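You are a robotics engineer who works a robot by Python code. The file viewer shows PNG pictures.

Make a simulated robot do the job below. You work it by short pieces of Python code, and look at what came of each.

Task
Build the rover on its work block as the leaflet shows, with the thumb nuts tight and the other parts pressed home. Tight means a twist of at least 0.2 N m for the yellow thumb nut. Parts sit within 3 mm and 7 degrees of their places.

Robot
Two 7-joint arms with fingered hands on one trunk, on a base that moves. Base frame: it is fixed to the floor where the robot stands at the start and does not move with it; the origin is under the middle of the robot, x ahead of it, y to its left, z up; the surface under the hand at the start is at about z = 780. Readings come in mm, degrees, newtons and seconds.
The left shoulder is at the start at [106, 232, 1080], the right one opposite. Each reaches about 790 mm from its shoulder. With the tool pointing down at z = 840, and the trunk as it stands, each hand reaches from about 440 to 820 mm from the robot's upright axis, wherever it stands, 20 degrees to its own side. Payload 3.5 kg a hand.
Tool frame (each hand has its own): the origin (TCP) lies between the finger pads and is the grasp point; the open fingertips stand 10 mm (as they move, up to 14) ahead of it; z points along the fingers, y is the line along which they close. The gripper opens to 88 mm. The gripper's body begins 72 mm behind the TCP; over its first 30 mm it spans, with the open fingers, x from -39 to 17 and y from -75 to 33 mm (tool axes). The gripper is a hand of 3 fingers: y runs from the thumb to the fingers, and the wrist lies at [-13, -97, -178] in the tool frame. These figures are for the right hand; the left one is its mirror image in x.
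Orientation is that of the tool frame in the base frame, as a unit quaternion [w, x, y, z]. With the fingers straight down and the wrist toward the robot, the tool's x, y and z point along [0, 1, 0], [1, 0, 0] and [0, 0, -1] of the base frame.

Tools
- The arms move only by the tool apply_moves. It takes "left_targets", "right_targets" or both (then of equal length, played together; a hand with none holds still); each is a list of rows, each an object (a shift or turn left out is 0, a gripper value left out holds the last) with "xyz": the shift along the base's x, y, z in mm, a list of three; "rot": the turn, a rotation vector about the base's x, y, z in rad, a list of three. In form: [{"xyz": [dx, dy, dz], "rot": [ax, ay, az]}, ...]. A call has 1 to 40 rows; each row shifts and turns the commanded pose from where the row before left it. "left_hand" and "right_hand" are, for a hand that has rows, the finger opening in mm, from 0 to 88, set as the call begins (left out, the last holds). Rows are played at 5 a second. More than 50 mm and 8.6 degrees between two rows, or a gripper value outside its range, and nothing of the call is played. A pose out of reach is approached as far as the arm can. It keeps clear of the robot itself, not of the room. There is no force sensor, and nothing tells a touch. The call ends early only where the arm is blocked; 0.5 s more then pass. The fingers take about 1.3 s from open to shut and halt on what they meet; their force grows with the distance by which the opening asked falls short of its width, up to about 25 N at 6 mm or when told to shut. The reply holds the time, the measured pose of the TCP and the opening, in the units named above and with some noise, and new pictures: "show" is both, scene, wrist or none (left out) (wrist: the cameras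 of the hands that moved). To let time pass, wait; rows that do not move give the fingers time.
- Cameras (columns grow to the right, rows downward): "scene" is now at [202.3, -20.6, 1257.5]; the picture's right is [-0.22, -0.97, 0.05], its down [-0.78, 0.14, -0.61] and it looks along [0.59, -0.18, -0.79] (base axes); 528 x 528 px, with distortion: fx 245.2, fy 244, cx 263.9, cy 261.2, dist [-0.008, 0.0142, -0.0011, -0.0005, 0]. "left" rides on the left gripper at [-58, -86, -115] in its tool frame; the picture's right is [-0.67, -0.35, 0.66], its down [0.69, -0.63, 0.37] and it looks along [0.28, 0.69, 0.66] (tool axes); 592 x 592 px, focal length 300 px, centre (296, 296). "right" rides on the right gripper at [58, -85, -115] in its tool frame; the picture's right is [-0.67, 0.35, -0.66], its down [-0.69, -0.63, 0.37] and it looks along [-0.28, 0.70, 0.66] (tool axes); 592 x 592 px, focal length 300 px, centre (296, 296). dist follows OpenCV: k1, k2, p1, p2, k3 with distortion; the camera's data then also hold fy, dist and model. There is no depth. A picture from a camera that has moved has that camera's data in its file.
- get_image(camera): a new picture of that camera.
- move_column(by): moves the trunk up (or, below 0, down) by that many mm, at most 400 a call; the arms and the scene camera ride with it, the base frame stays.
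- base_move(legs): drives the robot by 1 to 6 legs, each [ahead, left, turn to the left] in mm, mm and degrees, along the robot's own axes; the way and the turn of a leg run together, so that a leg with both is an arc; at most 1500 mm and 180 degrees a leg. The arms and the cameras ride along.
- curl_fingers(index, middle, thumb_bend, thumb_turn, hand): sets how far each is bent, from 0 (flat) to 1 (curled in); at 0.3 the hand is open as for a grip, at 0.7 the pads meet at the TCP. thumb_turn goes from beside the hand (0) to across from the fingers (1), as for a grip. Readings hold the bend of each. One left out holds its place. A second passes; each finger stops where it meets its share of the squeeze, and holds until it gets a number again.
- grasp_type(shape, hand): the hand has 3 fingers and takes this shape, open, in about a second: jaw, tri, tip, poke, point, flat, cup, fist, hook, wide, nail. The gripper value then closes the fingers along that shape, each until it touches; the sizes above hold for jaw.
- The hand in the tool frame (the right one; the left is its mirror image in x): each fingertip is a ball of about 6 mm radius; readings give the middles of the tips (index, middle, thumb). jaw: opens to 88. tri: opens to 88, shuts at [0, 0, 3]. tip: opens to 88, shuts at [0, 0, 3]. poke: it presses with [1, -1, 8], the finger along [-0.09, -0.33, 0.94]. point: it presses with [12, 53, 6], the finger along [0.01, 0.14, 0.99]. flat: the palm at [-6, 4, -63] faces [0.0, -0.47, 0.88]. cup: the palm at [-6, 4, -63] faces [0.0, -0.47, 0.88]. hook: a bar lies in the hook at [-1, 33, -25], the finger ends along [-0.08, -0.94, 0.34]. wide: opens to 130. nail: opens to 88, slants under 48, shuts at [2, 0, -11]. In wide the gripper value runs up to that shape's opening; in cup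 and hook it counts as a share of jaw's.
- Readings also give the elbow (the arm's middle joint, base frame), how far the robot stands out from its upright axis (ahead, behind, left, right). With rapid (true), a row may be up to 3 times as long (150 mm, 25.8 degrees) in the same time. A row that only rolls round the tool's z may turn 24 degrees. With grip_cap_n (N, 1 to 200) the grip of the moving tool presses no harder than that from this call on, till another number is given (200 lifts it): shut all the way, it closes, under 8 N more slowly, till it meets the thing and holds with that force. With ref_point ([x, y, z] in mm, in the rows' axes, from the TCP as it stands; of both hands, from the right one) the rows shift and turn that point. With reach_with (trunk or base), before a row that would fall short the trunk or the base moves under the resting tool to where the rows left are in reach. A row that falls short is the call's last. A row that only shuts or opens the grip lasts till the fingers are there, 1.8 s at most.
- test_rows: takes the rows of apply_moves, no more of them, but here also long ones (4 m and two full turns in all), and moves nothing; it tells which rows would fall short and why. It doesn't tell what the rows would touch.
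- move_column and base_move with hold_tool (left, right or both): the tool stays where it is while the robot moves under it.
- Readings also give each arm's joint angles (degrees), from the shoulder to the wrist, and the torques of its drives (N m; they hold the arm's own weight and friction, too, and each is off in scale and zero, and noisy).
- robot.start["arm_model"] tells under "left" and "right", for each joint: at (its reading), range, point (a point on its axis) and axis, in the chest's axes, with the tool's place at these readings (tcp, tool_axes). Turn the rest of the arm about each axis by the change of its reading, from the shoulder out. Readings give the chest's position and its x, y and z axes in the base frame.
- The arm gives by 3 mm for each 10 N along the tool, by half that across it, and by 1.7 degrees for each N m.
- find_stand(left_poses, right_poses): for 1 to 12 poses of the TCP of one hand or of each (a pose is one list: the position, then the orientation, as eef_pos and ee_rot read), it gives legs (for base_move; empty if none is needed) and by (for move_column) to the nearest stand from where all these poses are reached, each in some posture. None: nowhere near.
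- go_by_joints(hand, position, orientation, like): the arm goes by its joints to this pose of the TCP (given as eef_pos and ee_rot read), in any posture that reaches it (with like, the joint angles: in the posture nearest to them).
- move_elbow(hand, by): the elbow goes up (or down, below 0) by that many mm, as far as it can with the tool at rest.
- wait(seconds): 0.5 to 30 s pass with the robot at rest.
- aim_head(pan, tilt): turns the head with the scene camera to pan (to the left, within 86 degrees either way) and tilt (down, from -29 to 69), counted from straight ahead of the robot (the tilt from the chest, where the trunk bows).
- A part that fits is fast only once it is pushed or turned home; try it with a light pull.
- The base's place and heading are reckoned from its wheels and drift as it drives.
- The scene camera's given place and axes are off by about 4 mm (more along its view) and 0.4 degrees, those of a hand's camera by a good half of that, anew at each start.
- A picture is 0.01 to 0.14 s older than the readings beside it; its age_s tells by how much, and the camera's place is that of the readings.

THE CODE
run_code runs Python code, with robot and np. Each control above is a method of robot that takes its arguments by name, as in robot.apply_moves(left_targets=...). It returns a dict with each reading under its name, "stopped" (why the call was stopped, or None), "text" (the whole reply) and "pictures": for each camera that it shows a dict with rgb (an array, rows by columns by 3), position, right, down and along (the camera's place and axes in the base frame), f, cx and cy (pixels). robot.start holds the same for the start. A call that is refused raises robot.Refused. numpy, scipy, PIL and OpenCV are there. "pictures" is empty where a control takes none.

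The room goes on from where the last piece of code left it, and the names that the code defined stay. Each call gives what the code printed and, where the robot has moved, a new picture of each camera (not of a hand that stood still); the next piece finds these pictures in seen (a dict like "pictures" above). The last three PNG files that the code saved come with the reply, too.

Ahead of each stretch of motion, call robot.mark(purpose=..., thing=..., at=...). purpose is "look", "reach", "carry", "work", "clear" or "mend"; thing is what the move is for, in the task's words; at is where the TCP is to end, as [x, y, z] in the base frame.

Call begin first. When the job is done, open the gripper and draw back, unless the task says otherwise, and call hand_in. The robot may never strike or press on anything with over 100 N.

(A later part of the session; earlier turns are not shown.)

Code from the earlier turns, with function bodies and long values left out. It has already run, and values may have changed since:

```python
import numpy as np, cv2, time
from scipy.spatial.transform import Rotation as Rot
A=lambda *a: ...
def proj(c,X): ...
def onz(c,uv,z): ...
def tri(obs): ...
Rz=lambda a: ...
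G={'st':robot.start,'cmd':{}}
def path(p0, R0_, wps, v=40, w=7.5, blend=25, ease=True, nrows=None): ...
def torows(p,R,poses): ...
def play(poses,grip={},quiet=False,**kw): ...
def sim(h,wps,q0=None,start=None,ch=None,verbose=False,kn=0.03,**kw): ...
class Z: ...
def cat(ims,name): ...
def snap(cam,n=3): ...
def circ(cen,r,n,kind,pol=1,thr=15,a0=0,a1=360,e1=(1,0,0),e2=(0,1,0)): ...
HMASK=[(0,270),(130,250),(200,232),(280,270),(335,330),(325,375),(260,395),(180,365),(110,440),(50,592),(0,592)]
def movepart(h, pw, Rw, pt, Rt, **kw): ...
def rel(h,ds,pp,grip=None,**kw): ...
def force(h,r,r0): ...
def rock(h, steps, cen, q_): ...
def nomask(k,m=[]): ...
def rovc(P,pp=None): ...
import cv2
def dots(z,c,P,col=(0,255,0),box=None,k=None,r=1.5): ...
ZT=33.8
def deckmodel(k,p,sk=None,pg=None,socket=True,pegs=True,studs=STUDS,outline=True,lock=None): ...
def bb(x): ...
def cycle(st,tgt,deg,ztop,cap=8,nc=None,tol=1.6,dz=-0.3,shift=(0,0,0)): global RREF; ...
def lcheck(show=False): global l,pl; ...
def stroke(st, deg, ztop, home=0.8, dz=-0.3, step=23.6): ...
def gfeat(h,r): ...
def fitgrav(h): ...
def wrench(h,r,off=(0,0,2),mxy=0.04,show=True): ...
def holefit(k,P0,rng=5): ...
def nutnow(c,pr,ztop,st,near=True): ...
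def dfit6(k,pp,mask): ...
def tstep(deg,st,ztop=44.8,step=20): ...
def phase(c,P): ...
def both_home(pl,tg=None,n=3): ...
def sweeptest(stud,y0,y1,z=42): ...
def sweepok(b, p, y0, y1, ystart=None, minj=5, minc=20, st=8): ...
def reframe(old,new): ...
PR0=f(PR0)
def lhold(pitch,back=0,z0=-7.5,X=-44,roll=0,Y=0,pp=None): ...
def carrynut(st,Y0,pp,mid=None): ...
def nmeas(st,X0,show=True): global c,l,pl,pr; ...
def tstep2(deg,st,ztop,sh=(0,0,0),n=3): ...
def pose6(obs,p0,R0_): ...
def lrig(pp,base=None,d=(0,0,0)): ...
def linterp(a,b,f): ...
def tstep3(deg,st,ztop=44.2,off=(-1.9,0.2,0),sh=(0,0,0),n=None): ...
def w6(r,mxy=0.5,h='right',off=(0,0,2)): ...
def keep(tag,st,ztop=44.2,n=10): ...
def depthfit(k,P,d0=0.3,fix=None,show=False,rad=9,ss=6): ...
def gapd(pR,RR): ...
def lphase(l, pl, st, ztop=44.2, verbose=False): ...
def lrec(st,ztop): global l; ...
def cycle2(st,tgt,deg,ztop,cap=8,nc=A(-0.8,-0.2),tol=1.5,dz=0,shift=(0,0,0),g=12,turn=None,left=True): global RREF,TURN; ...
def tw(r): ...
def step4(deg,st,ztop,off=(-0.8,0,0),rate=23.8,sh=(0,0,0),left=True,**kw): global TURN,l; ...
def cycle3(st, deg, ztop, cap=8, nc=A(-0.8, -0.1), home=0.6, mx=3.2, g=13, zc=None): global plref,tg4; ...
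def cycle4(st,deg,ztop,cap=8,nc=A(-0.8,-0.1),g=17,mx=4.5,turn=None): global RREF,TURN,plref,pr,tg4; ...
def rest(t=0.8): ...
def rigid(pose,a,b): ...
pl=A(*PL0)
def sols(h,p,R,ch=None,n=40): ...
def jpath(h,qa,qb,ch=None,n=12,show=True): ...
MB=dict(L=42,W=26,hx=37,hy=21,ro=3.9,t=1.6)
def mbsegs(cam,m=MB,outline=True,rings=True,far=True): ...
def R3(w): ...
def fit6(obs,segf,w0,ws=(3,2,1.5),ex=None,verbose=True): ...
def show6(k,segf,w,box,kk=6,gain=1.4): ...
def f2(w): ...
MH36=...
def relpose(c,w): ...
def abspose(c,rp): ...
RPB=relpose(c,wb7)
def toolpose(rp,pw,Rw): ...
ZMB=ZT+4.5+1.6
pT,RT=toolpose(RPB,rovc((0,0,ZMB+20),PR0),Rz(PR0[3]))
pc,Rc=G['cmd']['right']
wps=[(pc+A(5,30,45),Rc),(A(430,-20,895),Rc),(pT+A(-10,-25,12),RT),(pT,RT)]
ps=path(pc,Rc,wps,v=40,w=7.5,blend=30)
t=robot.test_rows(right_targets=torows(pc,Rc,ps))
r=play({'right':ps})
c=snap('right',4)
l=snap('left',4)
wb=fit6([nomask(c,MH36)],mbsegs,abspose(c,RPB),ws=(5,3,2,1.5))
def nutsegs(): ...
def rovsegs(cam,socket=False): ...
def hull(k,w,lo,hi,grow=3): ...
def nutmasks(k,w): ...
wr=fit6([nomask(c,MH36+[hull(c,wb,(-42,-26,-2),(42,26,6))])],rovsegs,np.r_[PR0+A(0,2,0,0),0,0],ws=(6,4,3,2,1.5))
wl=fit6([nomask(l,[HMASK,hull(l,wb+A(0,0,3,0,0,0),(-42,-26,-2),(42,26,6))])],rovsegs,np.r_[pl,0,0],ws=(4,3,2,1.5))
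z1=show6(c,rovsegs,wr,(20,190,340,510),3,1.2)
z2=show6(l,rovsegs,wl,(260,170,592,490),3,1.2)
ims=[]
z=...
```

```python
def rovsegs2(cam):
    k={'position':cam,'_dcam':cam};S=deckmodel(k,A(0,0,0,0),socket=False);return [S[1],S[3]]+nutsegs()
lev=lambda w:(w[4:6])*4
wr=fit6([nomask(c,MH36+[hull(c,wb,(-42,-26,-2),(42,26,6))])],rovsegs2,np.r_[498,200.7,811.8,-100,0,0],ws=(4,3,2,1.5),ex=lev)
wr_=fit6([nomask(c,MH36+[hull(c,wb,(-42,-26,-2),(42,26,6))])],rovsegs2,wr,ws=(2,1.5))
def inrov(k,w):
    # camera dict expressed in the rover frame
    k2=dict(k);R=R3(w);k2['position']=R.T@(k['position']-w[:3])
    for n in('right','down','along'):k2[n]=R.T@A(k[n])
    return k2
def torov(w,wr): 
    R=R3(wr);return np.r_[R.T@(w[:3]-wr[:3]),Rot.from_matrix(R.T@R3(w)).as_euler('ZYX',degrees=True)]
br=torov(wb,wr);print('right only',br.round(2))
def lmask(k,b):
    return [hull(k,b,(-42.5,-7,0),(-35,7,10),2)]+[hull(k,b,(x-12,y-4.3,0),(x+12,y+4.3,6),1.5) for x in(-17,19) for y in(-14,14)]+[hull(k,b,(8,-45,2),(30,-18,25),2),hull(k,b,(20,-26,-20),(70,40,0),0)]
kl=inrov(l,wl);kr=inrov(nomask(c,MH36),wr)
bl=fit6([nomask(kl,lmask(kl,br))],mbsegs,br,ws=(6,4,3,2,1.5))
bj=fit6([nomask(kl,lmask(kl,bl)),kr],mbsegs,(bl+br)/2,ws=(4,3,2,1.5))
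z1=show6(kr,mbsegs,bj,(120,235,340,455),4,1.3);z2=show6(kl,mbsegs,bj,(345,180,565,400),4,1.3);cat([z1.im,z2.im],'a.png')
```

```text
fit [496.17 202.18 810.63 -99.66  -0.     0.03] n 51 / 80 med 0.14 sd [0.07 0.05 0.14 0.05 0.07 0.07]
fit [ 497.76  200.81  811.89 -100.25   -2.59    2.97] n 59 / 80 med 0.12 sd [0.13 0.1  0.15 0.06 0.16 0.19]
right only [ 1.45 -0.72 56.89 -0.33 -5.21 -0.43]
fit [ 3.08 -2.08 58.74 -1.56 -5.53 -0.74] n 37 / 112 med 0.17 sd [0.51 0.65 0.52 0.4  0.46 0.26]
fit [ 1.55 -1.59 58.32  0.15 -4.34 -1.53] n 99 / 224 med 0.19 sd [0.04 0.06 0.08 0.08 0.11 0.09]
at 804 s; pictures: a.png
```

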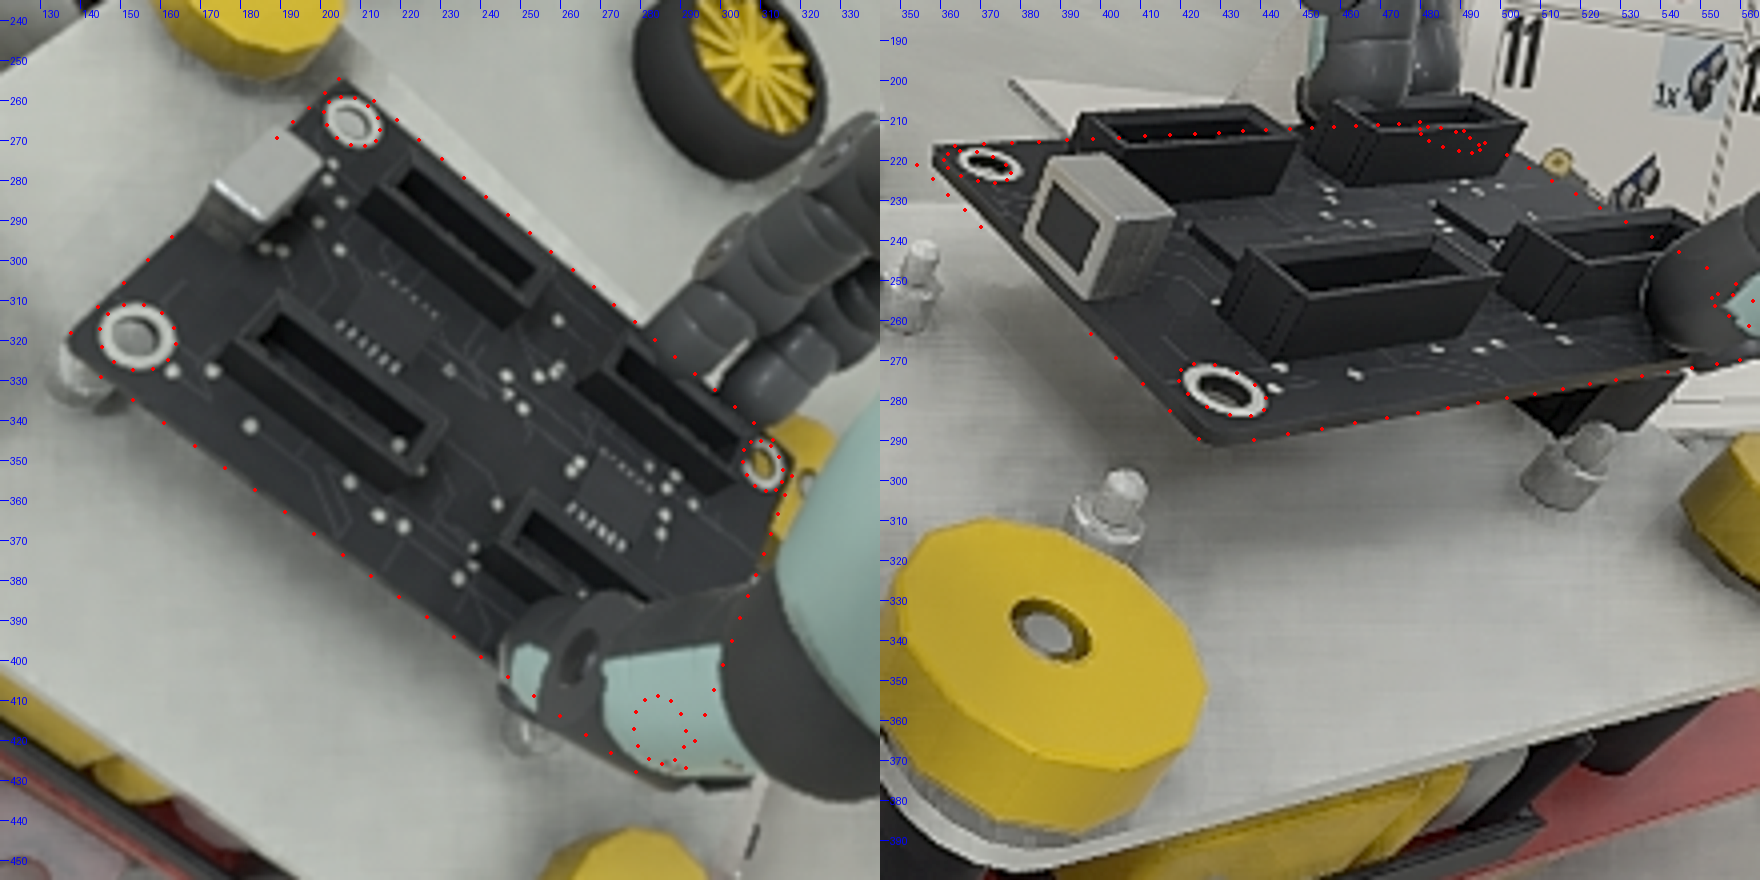

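```python
def fromrov(b,wr):
    R=R3(wr);return wr[:3]+R@A(b[:3]),R@R3(A(b))
def mv(h,b0,b1,wr,**kw):
    return movepart(h,*fromrov(b0,wr),*fromrov(b1,wr),**kw)
b0=A(1.5,-1.3,57.7,0,-4.8,-1.0);b1=A(-0.2,0.4,49.0,0,-1.8,0)
r=mv('right',b0,b1,wr,v=8,nrows=3)
def see(b,show=True,boxr=(120,235,340,455),boxl=(335,200,555,420)):
    global c,l,wr,wl,kl,kr,br,bl,bj
    c=snap('right',4);l=snap('left',4);wb_=np.r_[fromrov(b,wr)[0],Rot.from_matrix(fromrov(b,wr)[1]).as_euler('ZYX',degrees=True)]
    wb_=fit6([nomask(c,MH36)],mbsegs,wb_,ws=(6,4,3,2,1.5),verbose=False)
    wr=fit6([nomask(c,MH36+[hull(c,wb_,(-42,-26,-2),(42,26,6))])],rovsegs2,wr,ws=(6,4,3,2,1.5),ex=lev)
    kl=inrov(l,wl)
    wl=fit6([nomask(l,[HMASK,hull(kl,A(b),(-42,-26,-2),(42,26,6))])],rovsegs,wl,ws=(4,3,2,1.5))
    kl=inrov(l,wl);kr=inrov(nomask(c,MH36),wr);br=torov(wb_,wr);print('right only',br.round(2),'in hand',relpose(c,wb_)[0].round(1))
    bj=fit6([nomask(kl,lmask(kl,br)),kr],mbsegs,br+A(0,-0.8,1.4,0,0,0),ws=(4,3,2,1.5))
    if show:
        z1=Z(c,boxr,4,1.3);z2=Z(l,boxl,4,1.3);cat([z1.im,z2.im],'a.png')
        ims=[]
        for k_,P in ((kr,(-37,-21)),(kr,(-37,21)),(kl,(-37,-21)),(kl,(-37,21))):
            u=proj(k_,A(*P,43));box=(int(u[0])-20,int(u[1])-20,int(u[0])+20,int(u[1])+20);ims.append(Z(k_,box,11,1.2).im)
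        cat(ims,'b.png')
see(b1);print(r['right_fingertips'])
```

```text
t=804.9 right p=[494.6 184.  872. ] ypr=[-9.7  1.3  4.6] err=[ 0.   2.5 -0.4] rerr=[0.2 0.1 0.2] w=34.4 q=[53, 49, -61, 115, 54, -86, 98] stop=None
fit [497.89 202.39 811.25 -99.58   0.01   0.05] n 52 / 80 med 0.19 sd [0.07 0.05 0.12 0.05 0.07 0.07]
fit [499.43 204.4  809.52 -99.45   0.39   0.31] n 51 / 112 med 0.21 sd [0.09 0.13 0.09 0.05 0.06 0.07]
right only [ 0.08  1.07 48.86 -0.21 -2.21  0.14] in hand [17.5  0.9 13.4]
fit [ 0.2   0.28 50.13  0.12 -1.55 -0.87] n 84 / 224 med 0.18 sd [0.04 0.07 0.09 0.08 0.11 0.1 ]
[[4.6, 20.8, 3.3], [-9.5, 24.6, 3.0], [0.0, -25.2, 3.6]]
at 805 s; pictures: scene, right, a.png, b.png
```

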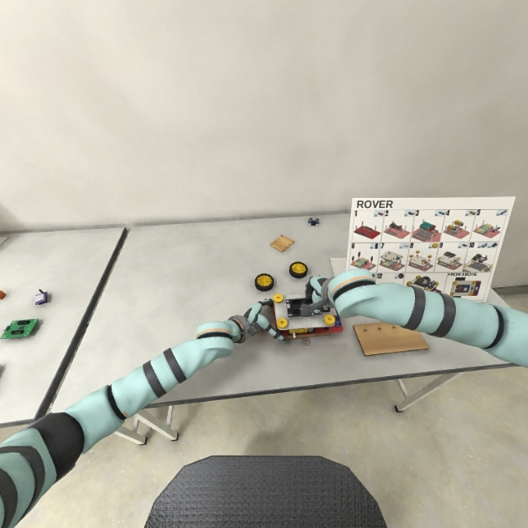

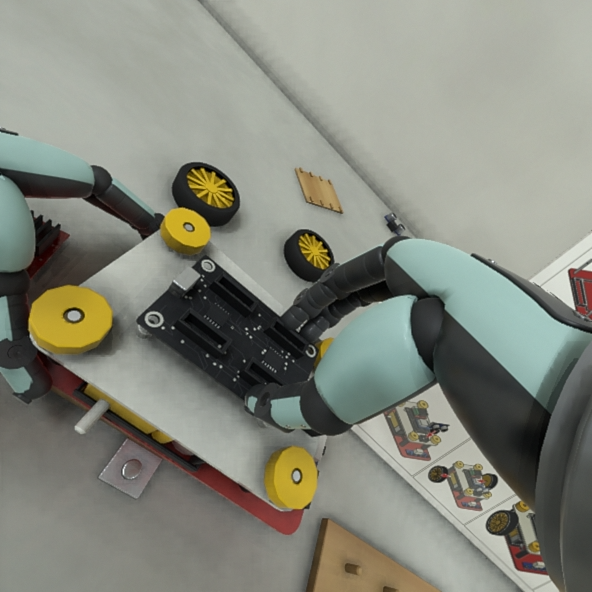

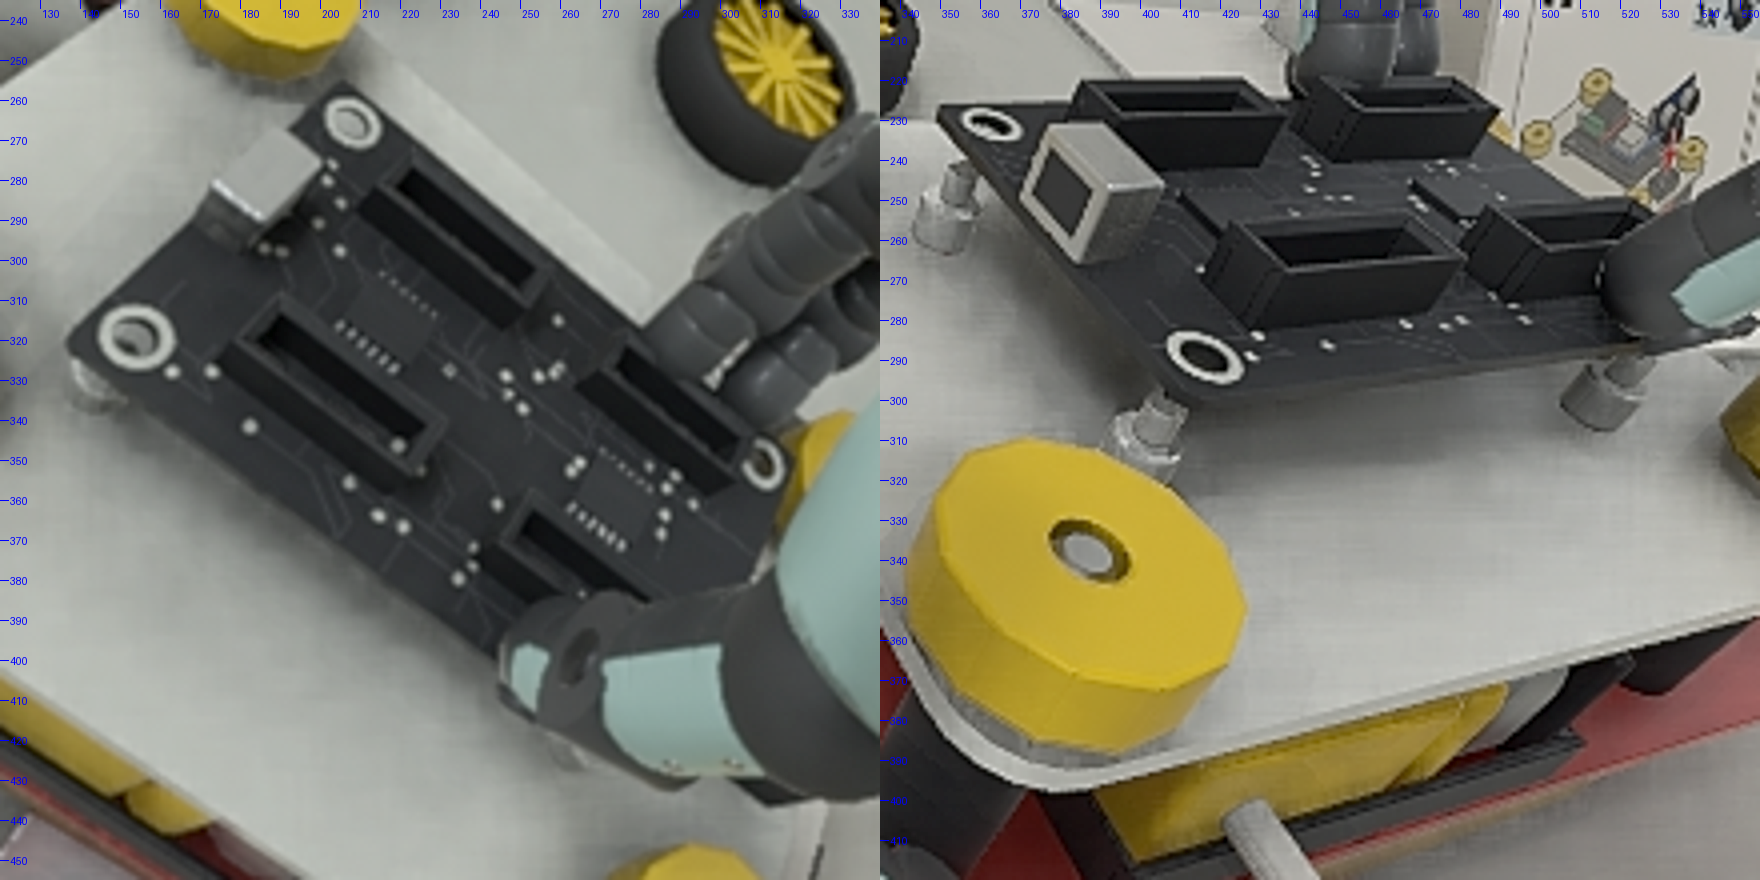

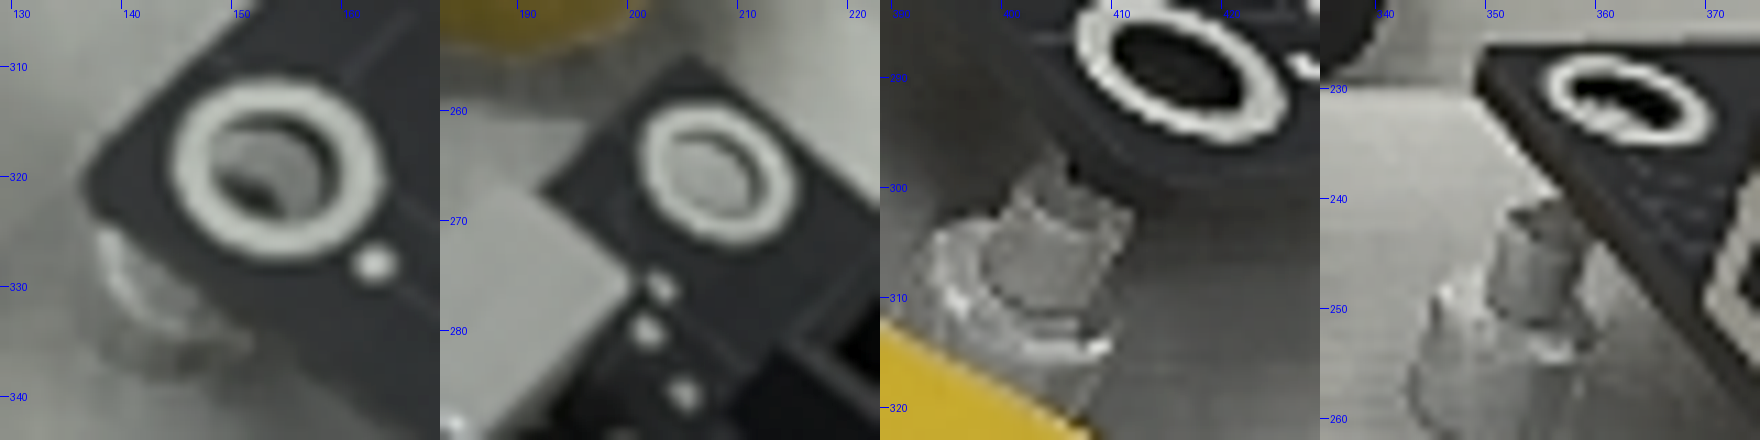

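```python
for nm,ur,ul,pin in (('near',(154,319.3),(416.3,289.3),(406.5,301.3)),('far',(208.2,265.6),(363,231.2),(355.6,242))):
    print(nm,'ring',*[np.round(x,2) for x in tri([(kr,ur),(kl,ul)])],'pin',[onz(kl,pin,z_).round(2) for z_ in (43,43.5,44)])
print('far base',onz(kl,(349.4,258.7),33.8).round(2),'front near base',onz(kl,(514.2,302),33.8).round(2), 'near shoulder',onz(kl,(402.3,309),38.3).round(2))
box=(125,305,170,350);z=Z(kr,box,20,1.4)
for zz,rr,col in ((ZT,3.5,(255,0,0)),(ZT+4.5,3.5,(0,255,0)),(43.3,1.7,(0,0,255))): dots(z,kr,circ(A(-37.2,-20.5,zz),rr,20,'gray')[0],col,box=box[:2],k=20,r=2)
box2=(240,400,285,445);z2=Z(kr,box2,20,1.4)
for zz,rr,col in ((ZT,3.5,(255,0,0)),(ZT+4.5,3.5,(0,255,0))): dots(z2,kr,circ(A(36.8,-20.5,zz),rr,20,'gray')[0],col,box=box2[:2],k=20,r=2)
cat([z.im,z2.im],'a.png')
```

```text
near ring [-36.92 -20.66  49.37] [0.4 0.5] pin [array([-37.46, -19.94,  43.  ]), array([-38.1, -20.4,  43.5]), array([-38.75, -20.86,  44.  ])]
far ring [-36.56  20.    49.85] [0.4 0.5] pin [array([-36.9 ,  21.44,  43.  ]), array([-37.54,  20.66,  43.5 ]), array([-38.19,  19.88,  44.  ])]
far base [-37.13  20.92  33.8 ] front near base [ 37.4 -20.2  33.8] near shoulder [-36.5  -19.43  38.3 ]
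at 805 s; pictures: a.png
```

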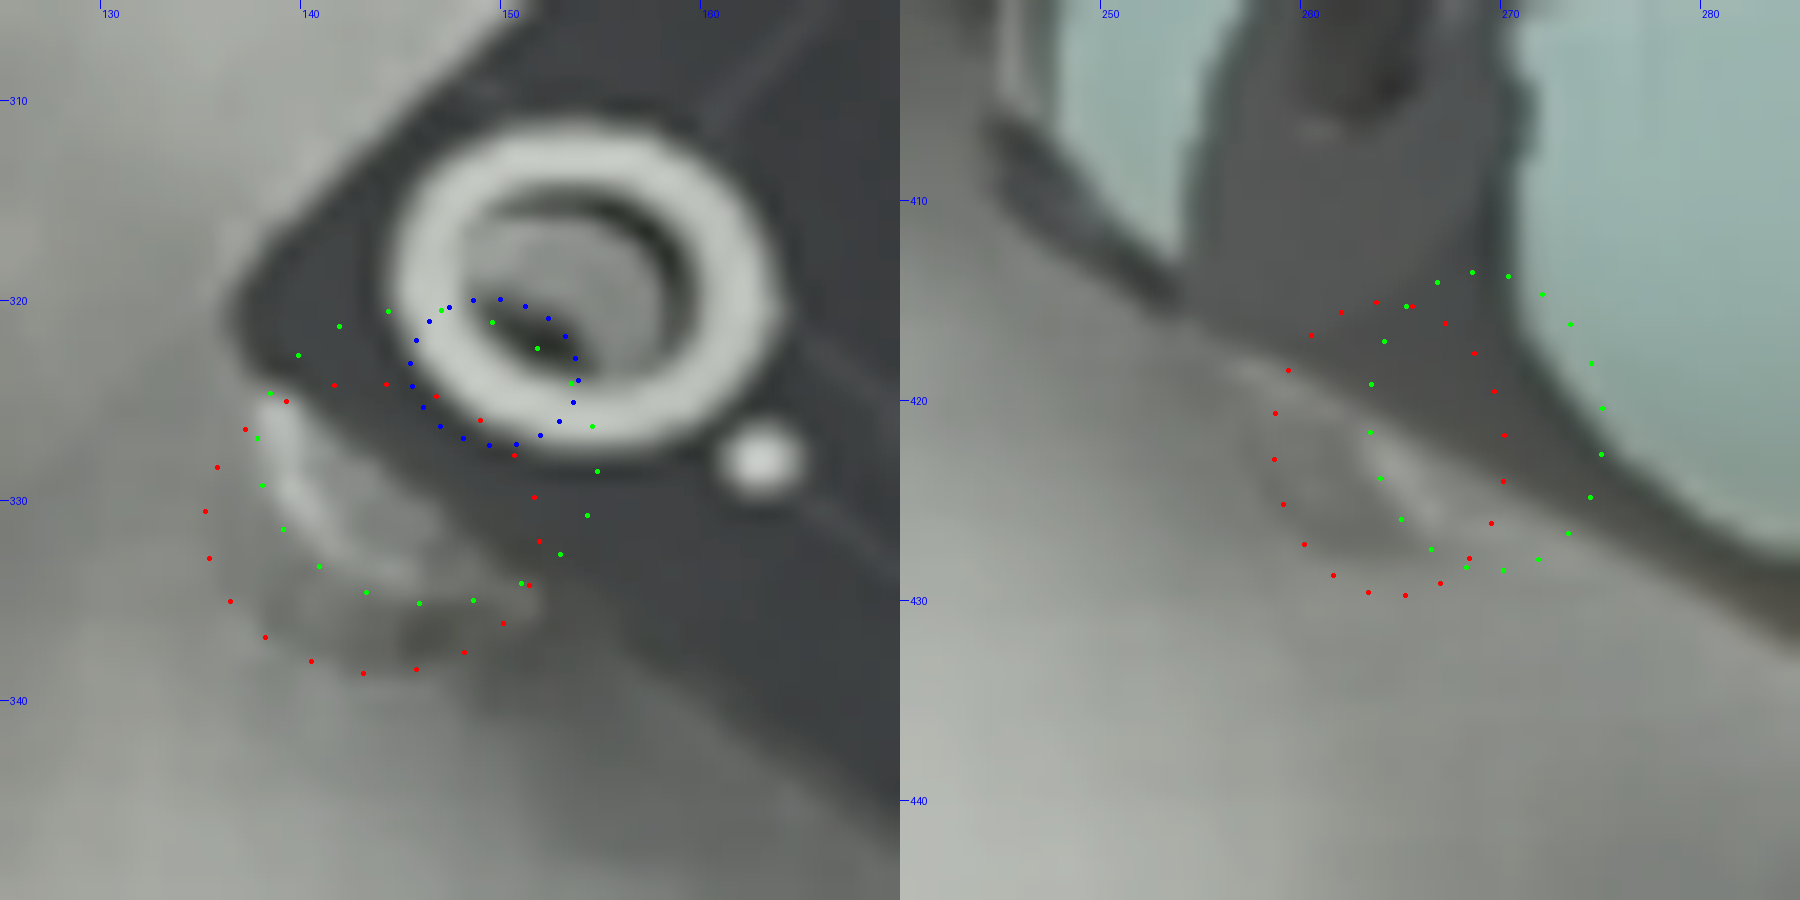

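```python
SB=0.978
MB.update(L=42*SB,W=26*SB,hx=37*SB+0.3,hy=20.9*SB,ro=3.8*SB)
def see2(b,**kw):
    global c,l,wr,wl,kl,kr,br,bl,bj
    c=snap('right',4);l=snap('left',4);wb_=np.r_[fromrov(b,wr)[0],Rot.from_matrix(fromrov(b,wr)[1]).as_euler('ZYX',degrees=True)]
    wb_=fit6([nomask(c,MH36)],mbsegs,wb_,ws=(6,4,3,2,1.5),verbose=False)
    wr=fit6([nomask(c,MH36+[hull(c,wb_,(-42,-26,-2),(42,26,6))])],rovsegs2,wr,ws=(6,4,3,2,1.5),ex=lev)
    kl=inrov(l,wl)
    wl=fit6([nomask(l,[HMASK,hull(kl,A(b),(-42,-26,-2),(42,26,6))])],rovsegs,wl,ws=(4,3,2,1.5))
    kl=inrov(l,wl);kr=inrov(nomask(c,MH36),wr);br=torov(wb_,wr);print('right only',br.round(2),'in hand',relpose(c,wb_)[0].round(1))
    bj=fit6([nomask(kl,lmask(kl,br)),kr],mbsegs,br,ws=(4,3,2,1.5))
    z1=Z(c,(120,235,340,455),4,1.3);z2=Z(l,(335,200,555,420),4,1.3);cat([z1.im,z2.im],'a.png');ims=[]
    for k_,P in ((kr,(-37,-21)),(kr,(-37,21)),(kr,(37,21)),(kl,(-37,-21)),(kl,(-37,21))):
        u=proj(k_,A(*P,43));box=(int(u[0])-18,int(u[1])-18,int(u[0])+18,int(u[1])+18);ims.append(Z(k_,box,10,1.2).im)
    cat(ims,'b.png')
RB0=G['st']
r=rel('right',[(-0.2,0.3,-2),(-0.3,0.5,-4)],wr)
see2(bj+A(-0.3,0.5,-4,0,0,0))
```

```text
t=805.7 right p=[493.7 183.1 868.2] ypr=[-9.8  1.2  4.6] err=[-1.5  1.4 -0.1] rerr=[0.2 0.2 0.1] w=34.4 q=[53, 49, -61, 114, 53, -85, 98] stop=None
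fit [496.59 201.62 812.17 -99.59  -0.     0.03] n 51 / 80 med 0.16 sd [0.07 0.05 0.11 0.04 0.07 0.07]
fit [499.37 204.41 809.57 -99.46   0.35   0.27] n 50 / 112 med 0.2 sd [0.09 0.13 0.08 0.05 0.06 0.07]
right only [-0.29 -0.28 46.63 -0.02 -2.03  0.13] in hand [18.2 -0.8 10.9]
fit [-0.22 -0.12 46.32 -0.25 -2.25  0.33] n 95 / 224 med 0.25 sd [0.04 0.07 0.09 0.08 0.11 0.1 ]
at 806 s; pictures: scene, right, a.png, b.png
```

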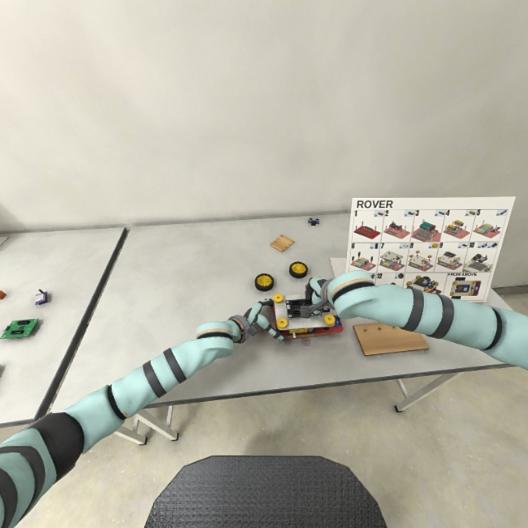

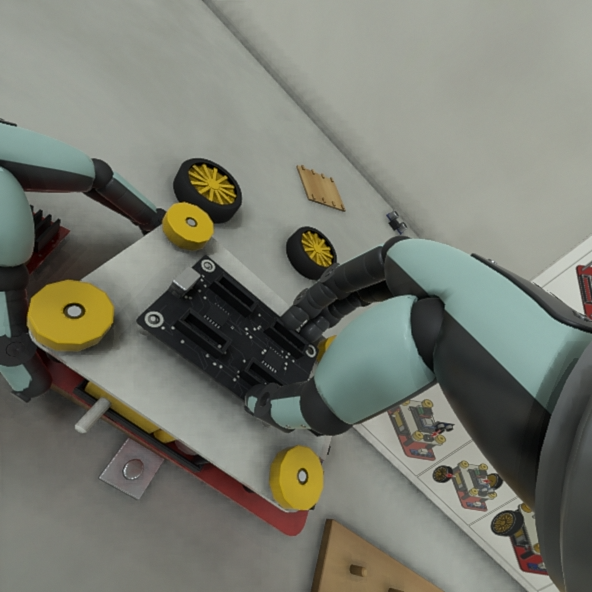

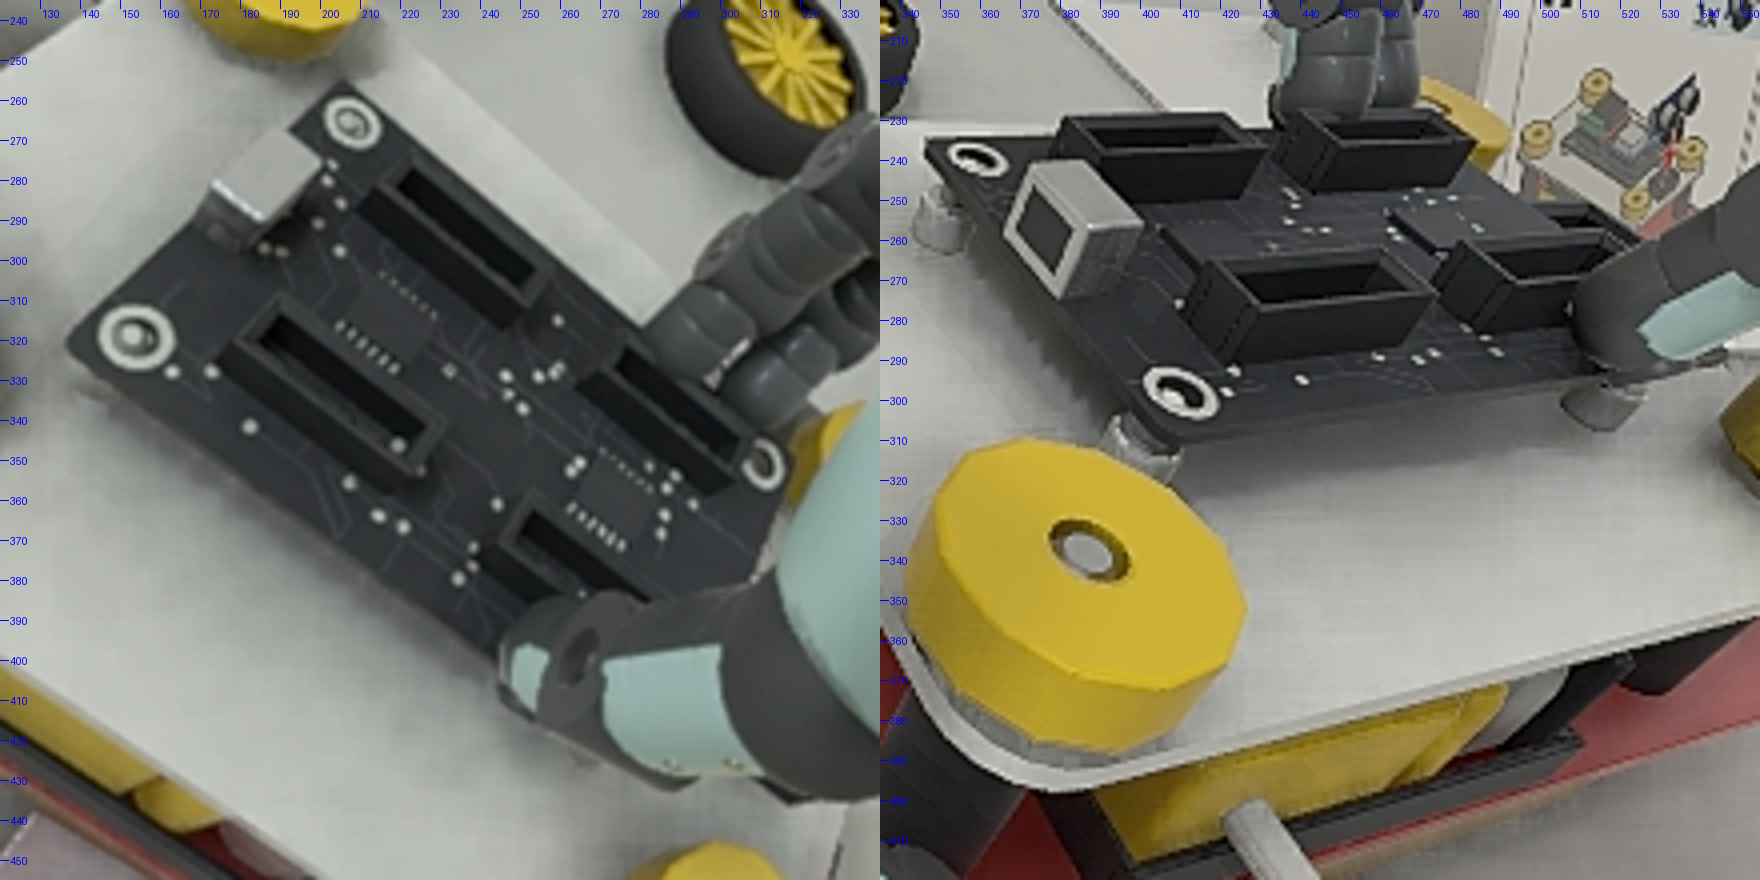

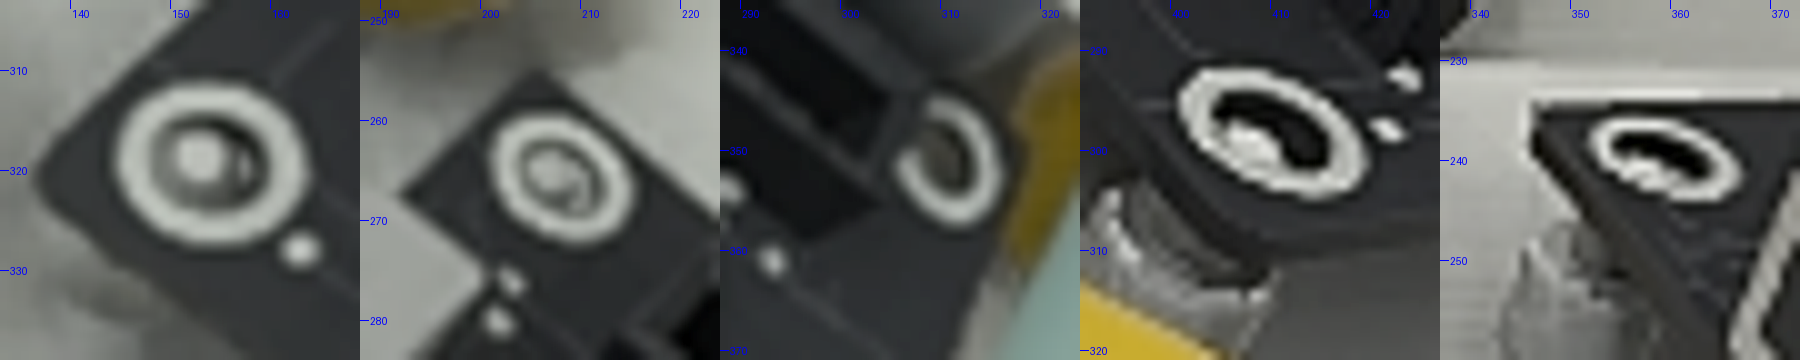

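```python
robot.mark(purpose='work',thing='main board',at=list(map(float,rovc((17.5,0,49),PR0).round(0))))
RB0=G['st']
cen=fromrov(A(-37,0,45,0,0,0),wr)[0]
r=rock('right',[((-0.5,0.5,-0.5),(0,0,0)),((-0.5,0.5,-2),(0,0.5,0)),((-0.5,0.5,-3.2),(0,1.2,0))],cen,wr)
print(force('right',r,RB0))
see2(bj+A(-0.5,0.5,-4,0,1.2,0))
```

```text
t=806.6 right p=[495.3 183.9 863.1] ypr=[-9.8  1.3  5.5] err=[-0.4  2.  -0.9] rerr=[-0.   0.1  0.1] w=34.8 q=[52, 49, -61, 114, 52, -83, 98] stop=None
[ 0.1  0.2 -0.4]
fit [497.8  202.03 811.   -99.6    0.01   0.05] n 51 / 80 med 0.16 sd [0.07 0.05 0.11 0.04 0.07 0.07]
fit [499.32 204.3  809.57 -99.52   0.3    0.27] n 55 / 112 med 0.22 sd [0.09 0.12 0.08 0.05 0.05 0.06]
right only [-0.79  0.04 42.7  -0.   -1.36  0.64] in hand [18.  -0.8 11.2]
fit [-0.83 -0.04 42.83 -0.09 -1.48  0.36] n 106 / 224 med 0.21 sd [0.04 0.07 0.1  0.08 0.11 0.1 ]
at 807 s; pictures: scene, right, a.png, b.png
```

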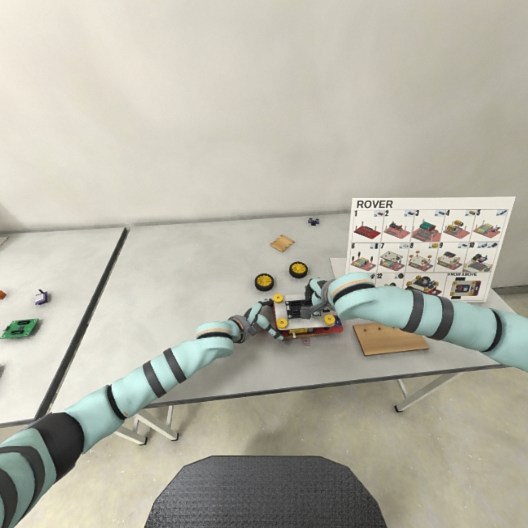

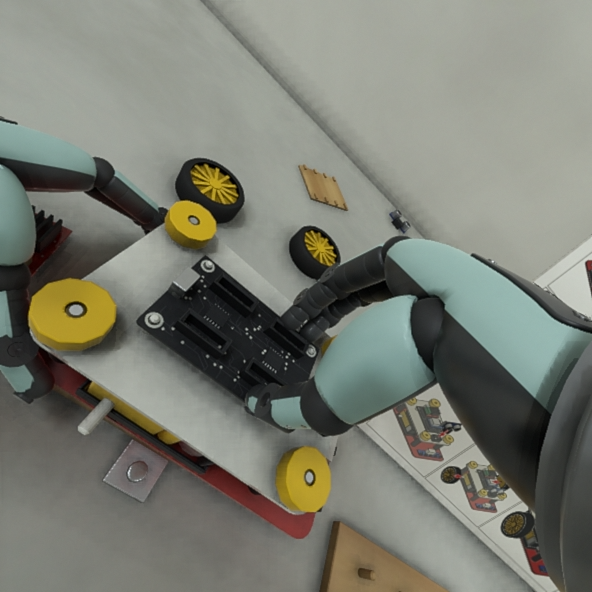

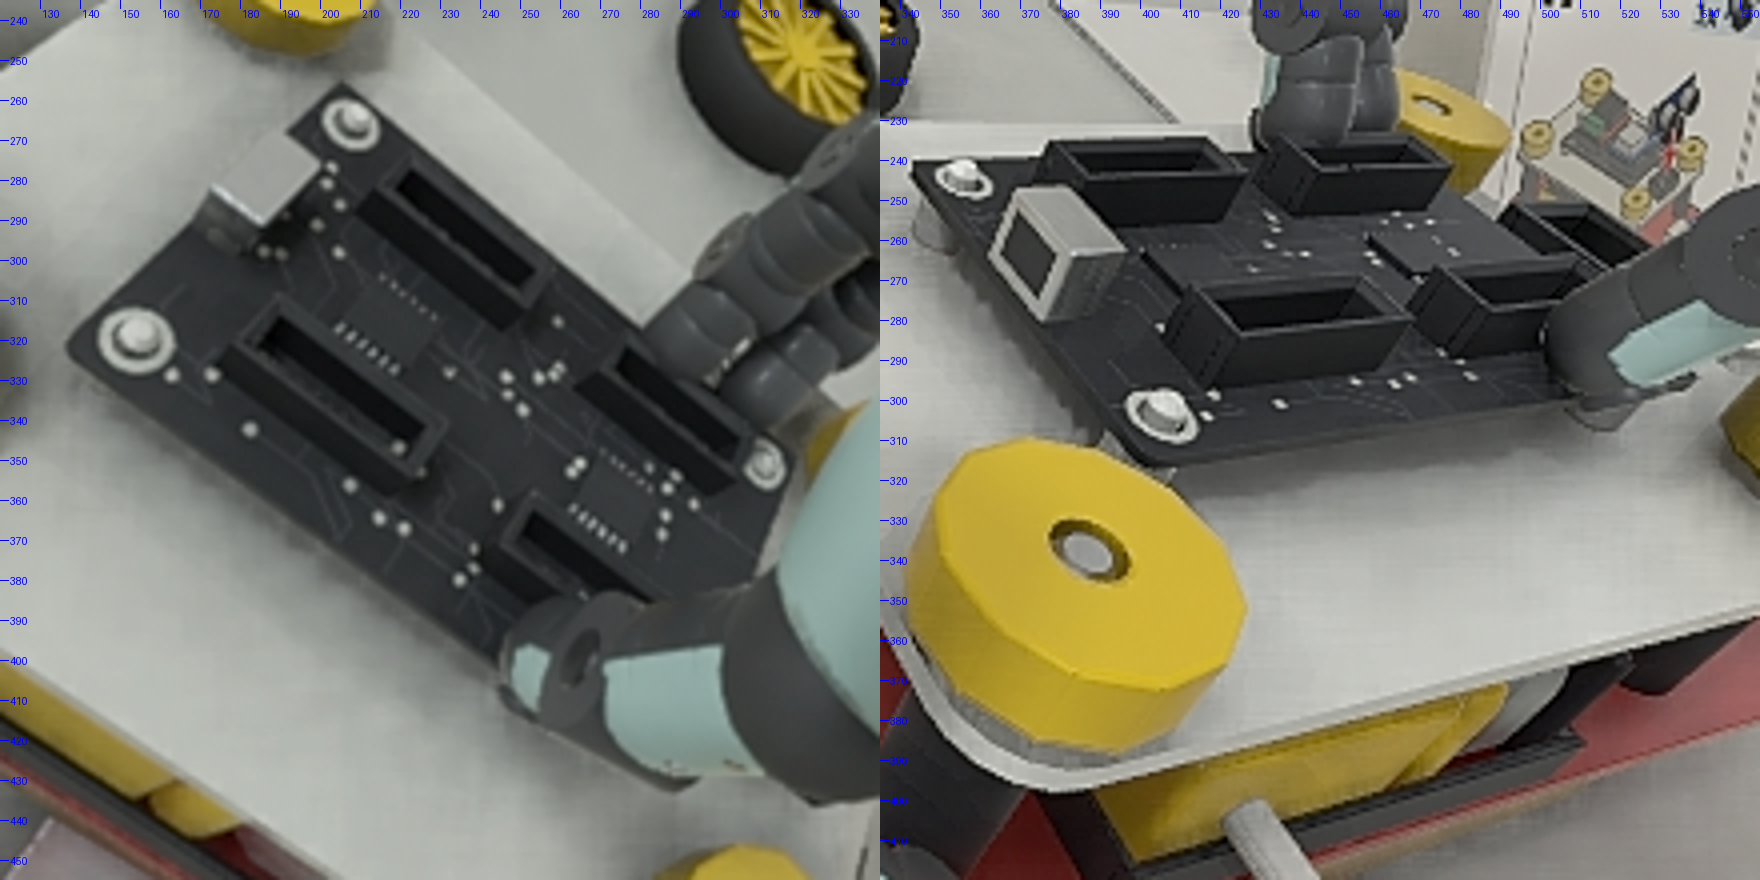

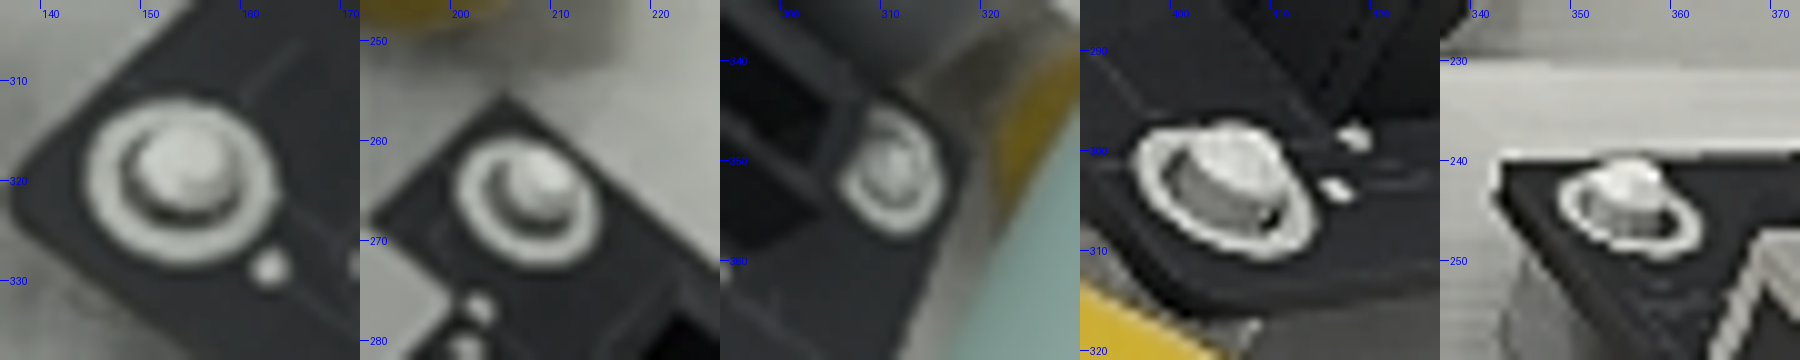

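```python
RB0=G['st']
cen=fromrov(A(0,0,42,0,0,0),wr)[0]
r=rock('right',[((0,0,-2),(0,0.3,0)),((0,0,-4),(0,0.3,0)),((0,0,-5.5),(0,0,0)),((0,0,-6.5),(0,0,0))],cen,wr)
print(force('right',r,RB0),r['right_fingertips'])
see2(A(-0.7,0,40,0,0,0))
```

```text
t=807.5 right p=[495.  183.4 860.7] ypr=[-9.7  1.2  5.9] err=[-0.7  1.4  3.2] rerr=[0.3 0.1 0.2] w=34.8 q=[52, 49, -61, 113, 52, -82, 97] stop=None
[ 3.   1.2 -9.5] [[4.6, 20.8, 3.3], [-9.5, 24.6, 3.0], [0.0, -25.2, 3.6]]
fit [496.92 201.71 811.17 -99.42   0.01   0.05] n 53 / 80 med 0.15 sd [0.07 0.05 0.11 0.04 0.07 0.07]
fit [499.26 204.27 809.54 -99.51   0.27   0.22] n 64 / 112 med 0.22 sd [0.09 0.12 0.07 0.04 0.04 0.06]
right only [-0.58  0.14 41.51 -0.07 -0.05 -0.18] in hand [18.  -1.3  9.9]
fit [-0.57  0.32 41.2  -0.23 -0.27 -0.08] n 103 / 224 med 0.21 sd [0.04 0.07 0.1  0.08 0.12 0.1 ]
at 808 s; pictures: scene, a.png, b.png
```

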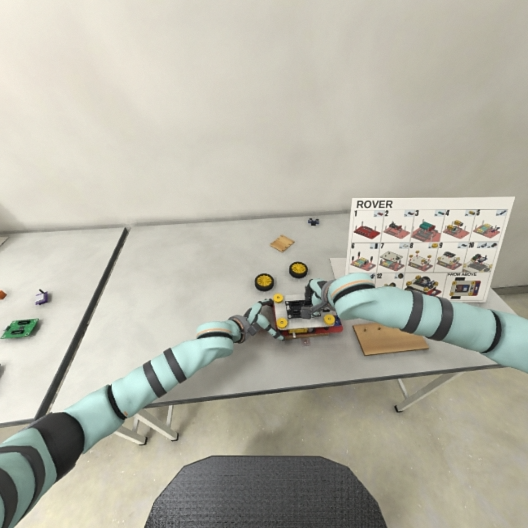

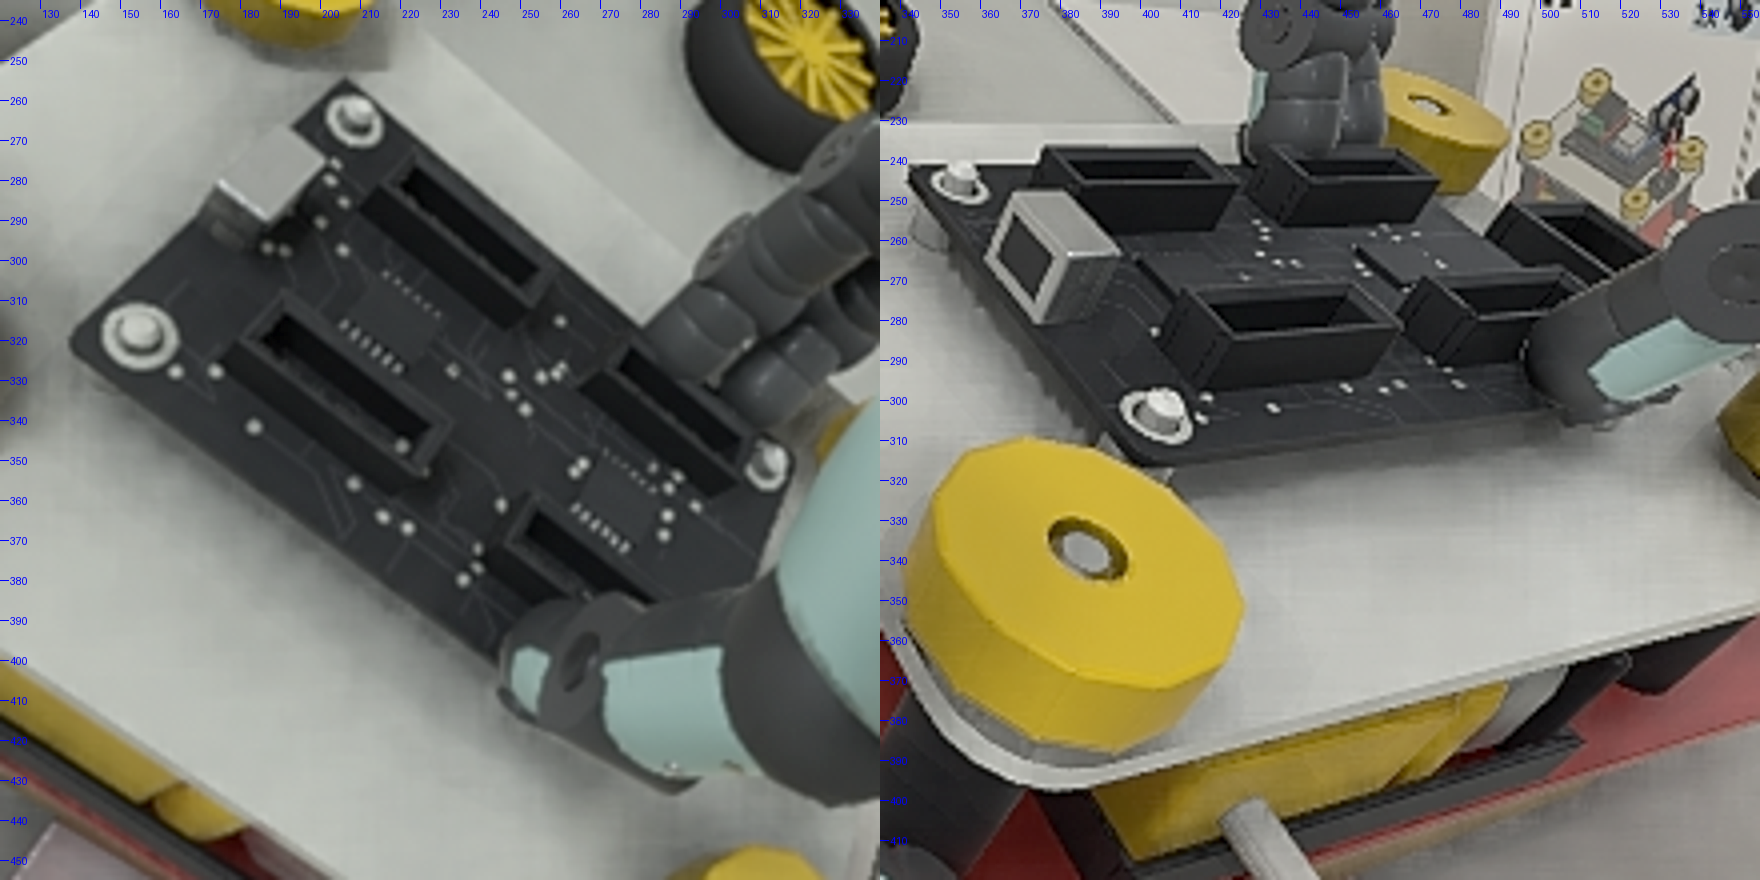

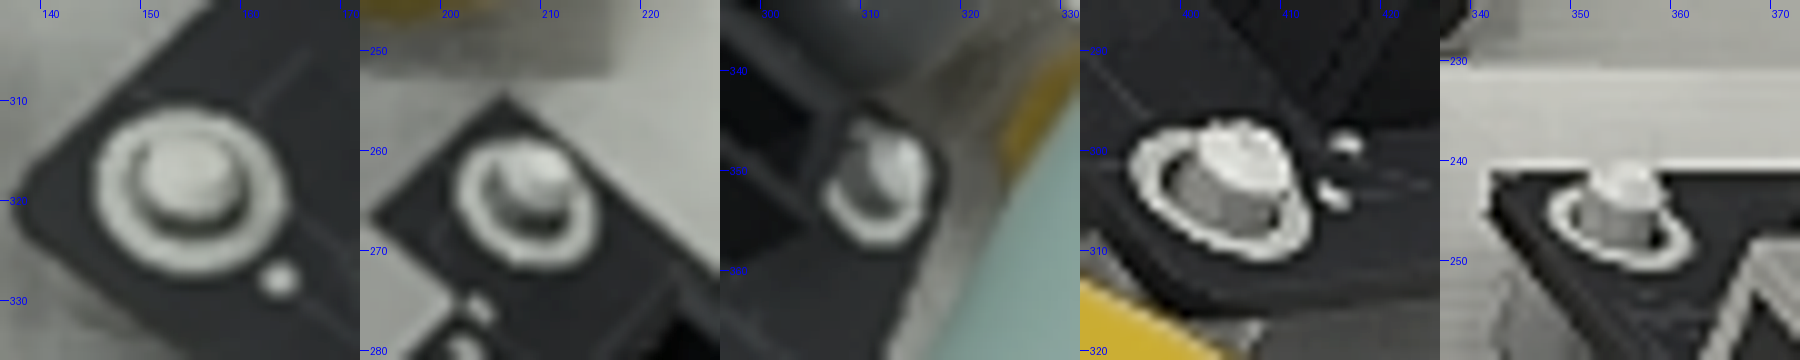

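```python
LA=l;bjA=bj.copy()
r=rock('right',[((0,0,-2),(0,-0.5,0)),((0,0,-3.5),(0,-1,0)),((0,0,-4.2),(0,-1.5,0))],cen,wr)
print(force('right',r,RB0),r['right_fingertips'])
see2(A(-0.6,0.2,41,0,0,0))
```

```text
t=808.3 right p=[495.9 183.4 859.6] ypr=[-9.7  1.4  4.3] err=[0.2 1.3 5.8] rerr=[ 0.2 -0.   0.2] w=35.2 q=[52, 48, -62, 113, 52, -84, 97] stop=None
[  1.    2.7 -14.6] [[4.6, 20.8, 3.3], [-9.5, 24.6, 3.0], [-0.5, -26.1, 3.7]]
fit [497.59 201.44 810.53 -99.35   0.01   0.04] n 50 / 80 med 0.13 sd [0.07 0.05 0.11 0.04 0.07 0.07]
fit [499.3  204.26 809.58 -99.47   0.3    0.29] n 60 / 112 med 0.21 sd [0.08 0.12 0.07 0.04 0.04 0.06]
right only [-0.59  0.08 41.55 -0.08  0.01 -0.24] in hand [18.  -1.5  8.9]
fit [-0.58  0.29 41.2  -0.26 -0.25 -0.1 ] n 99 / 224 med 0.23 sd [0.05 0.07 0.1  0.08 0.12 0.1 ]
at 808 s; pictures: scene, a.png, b.png
```

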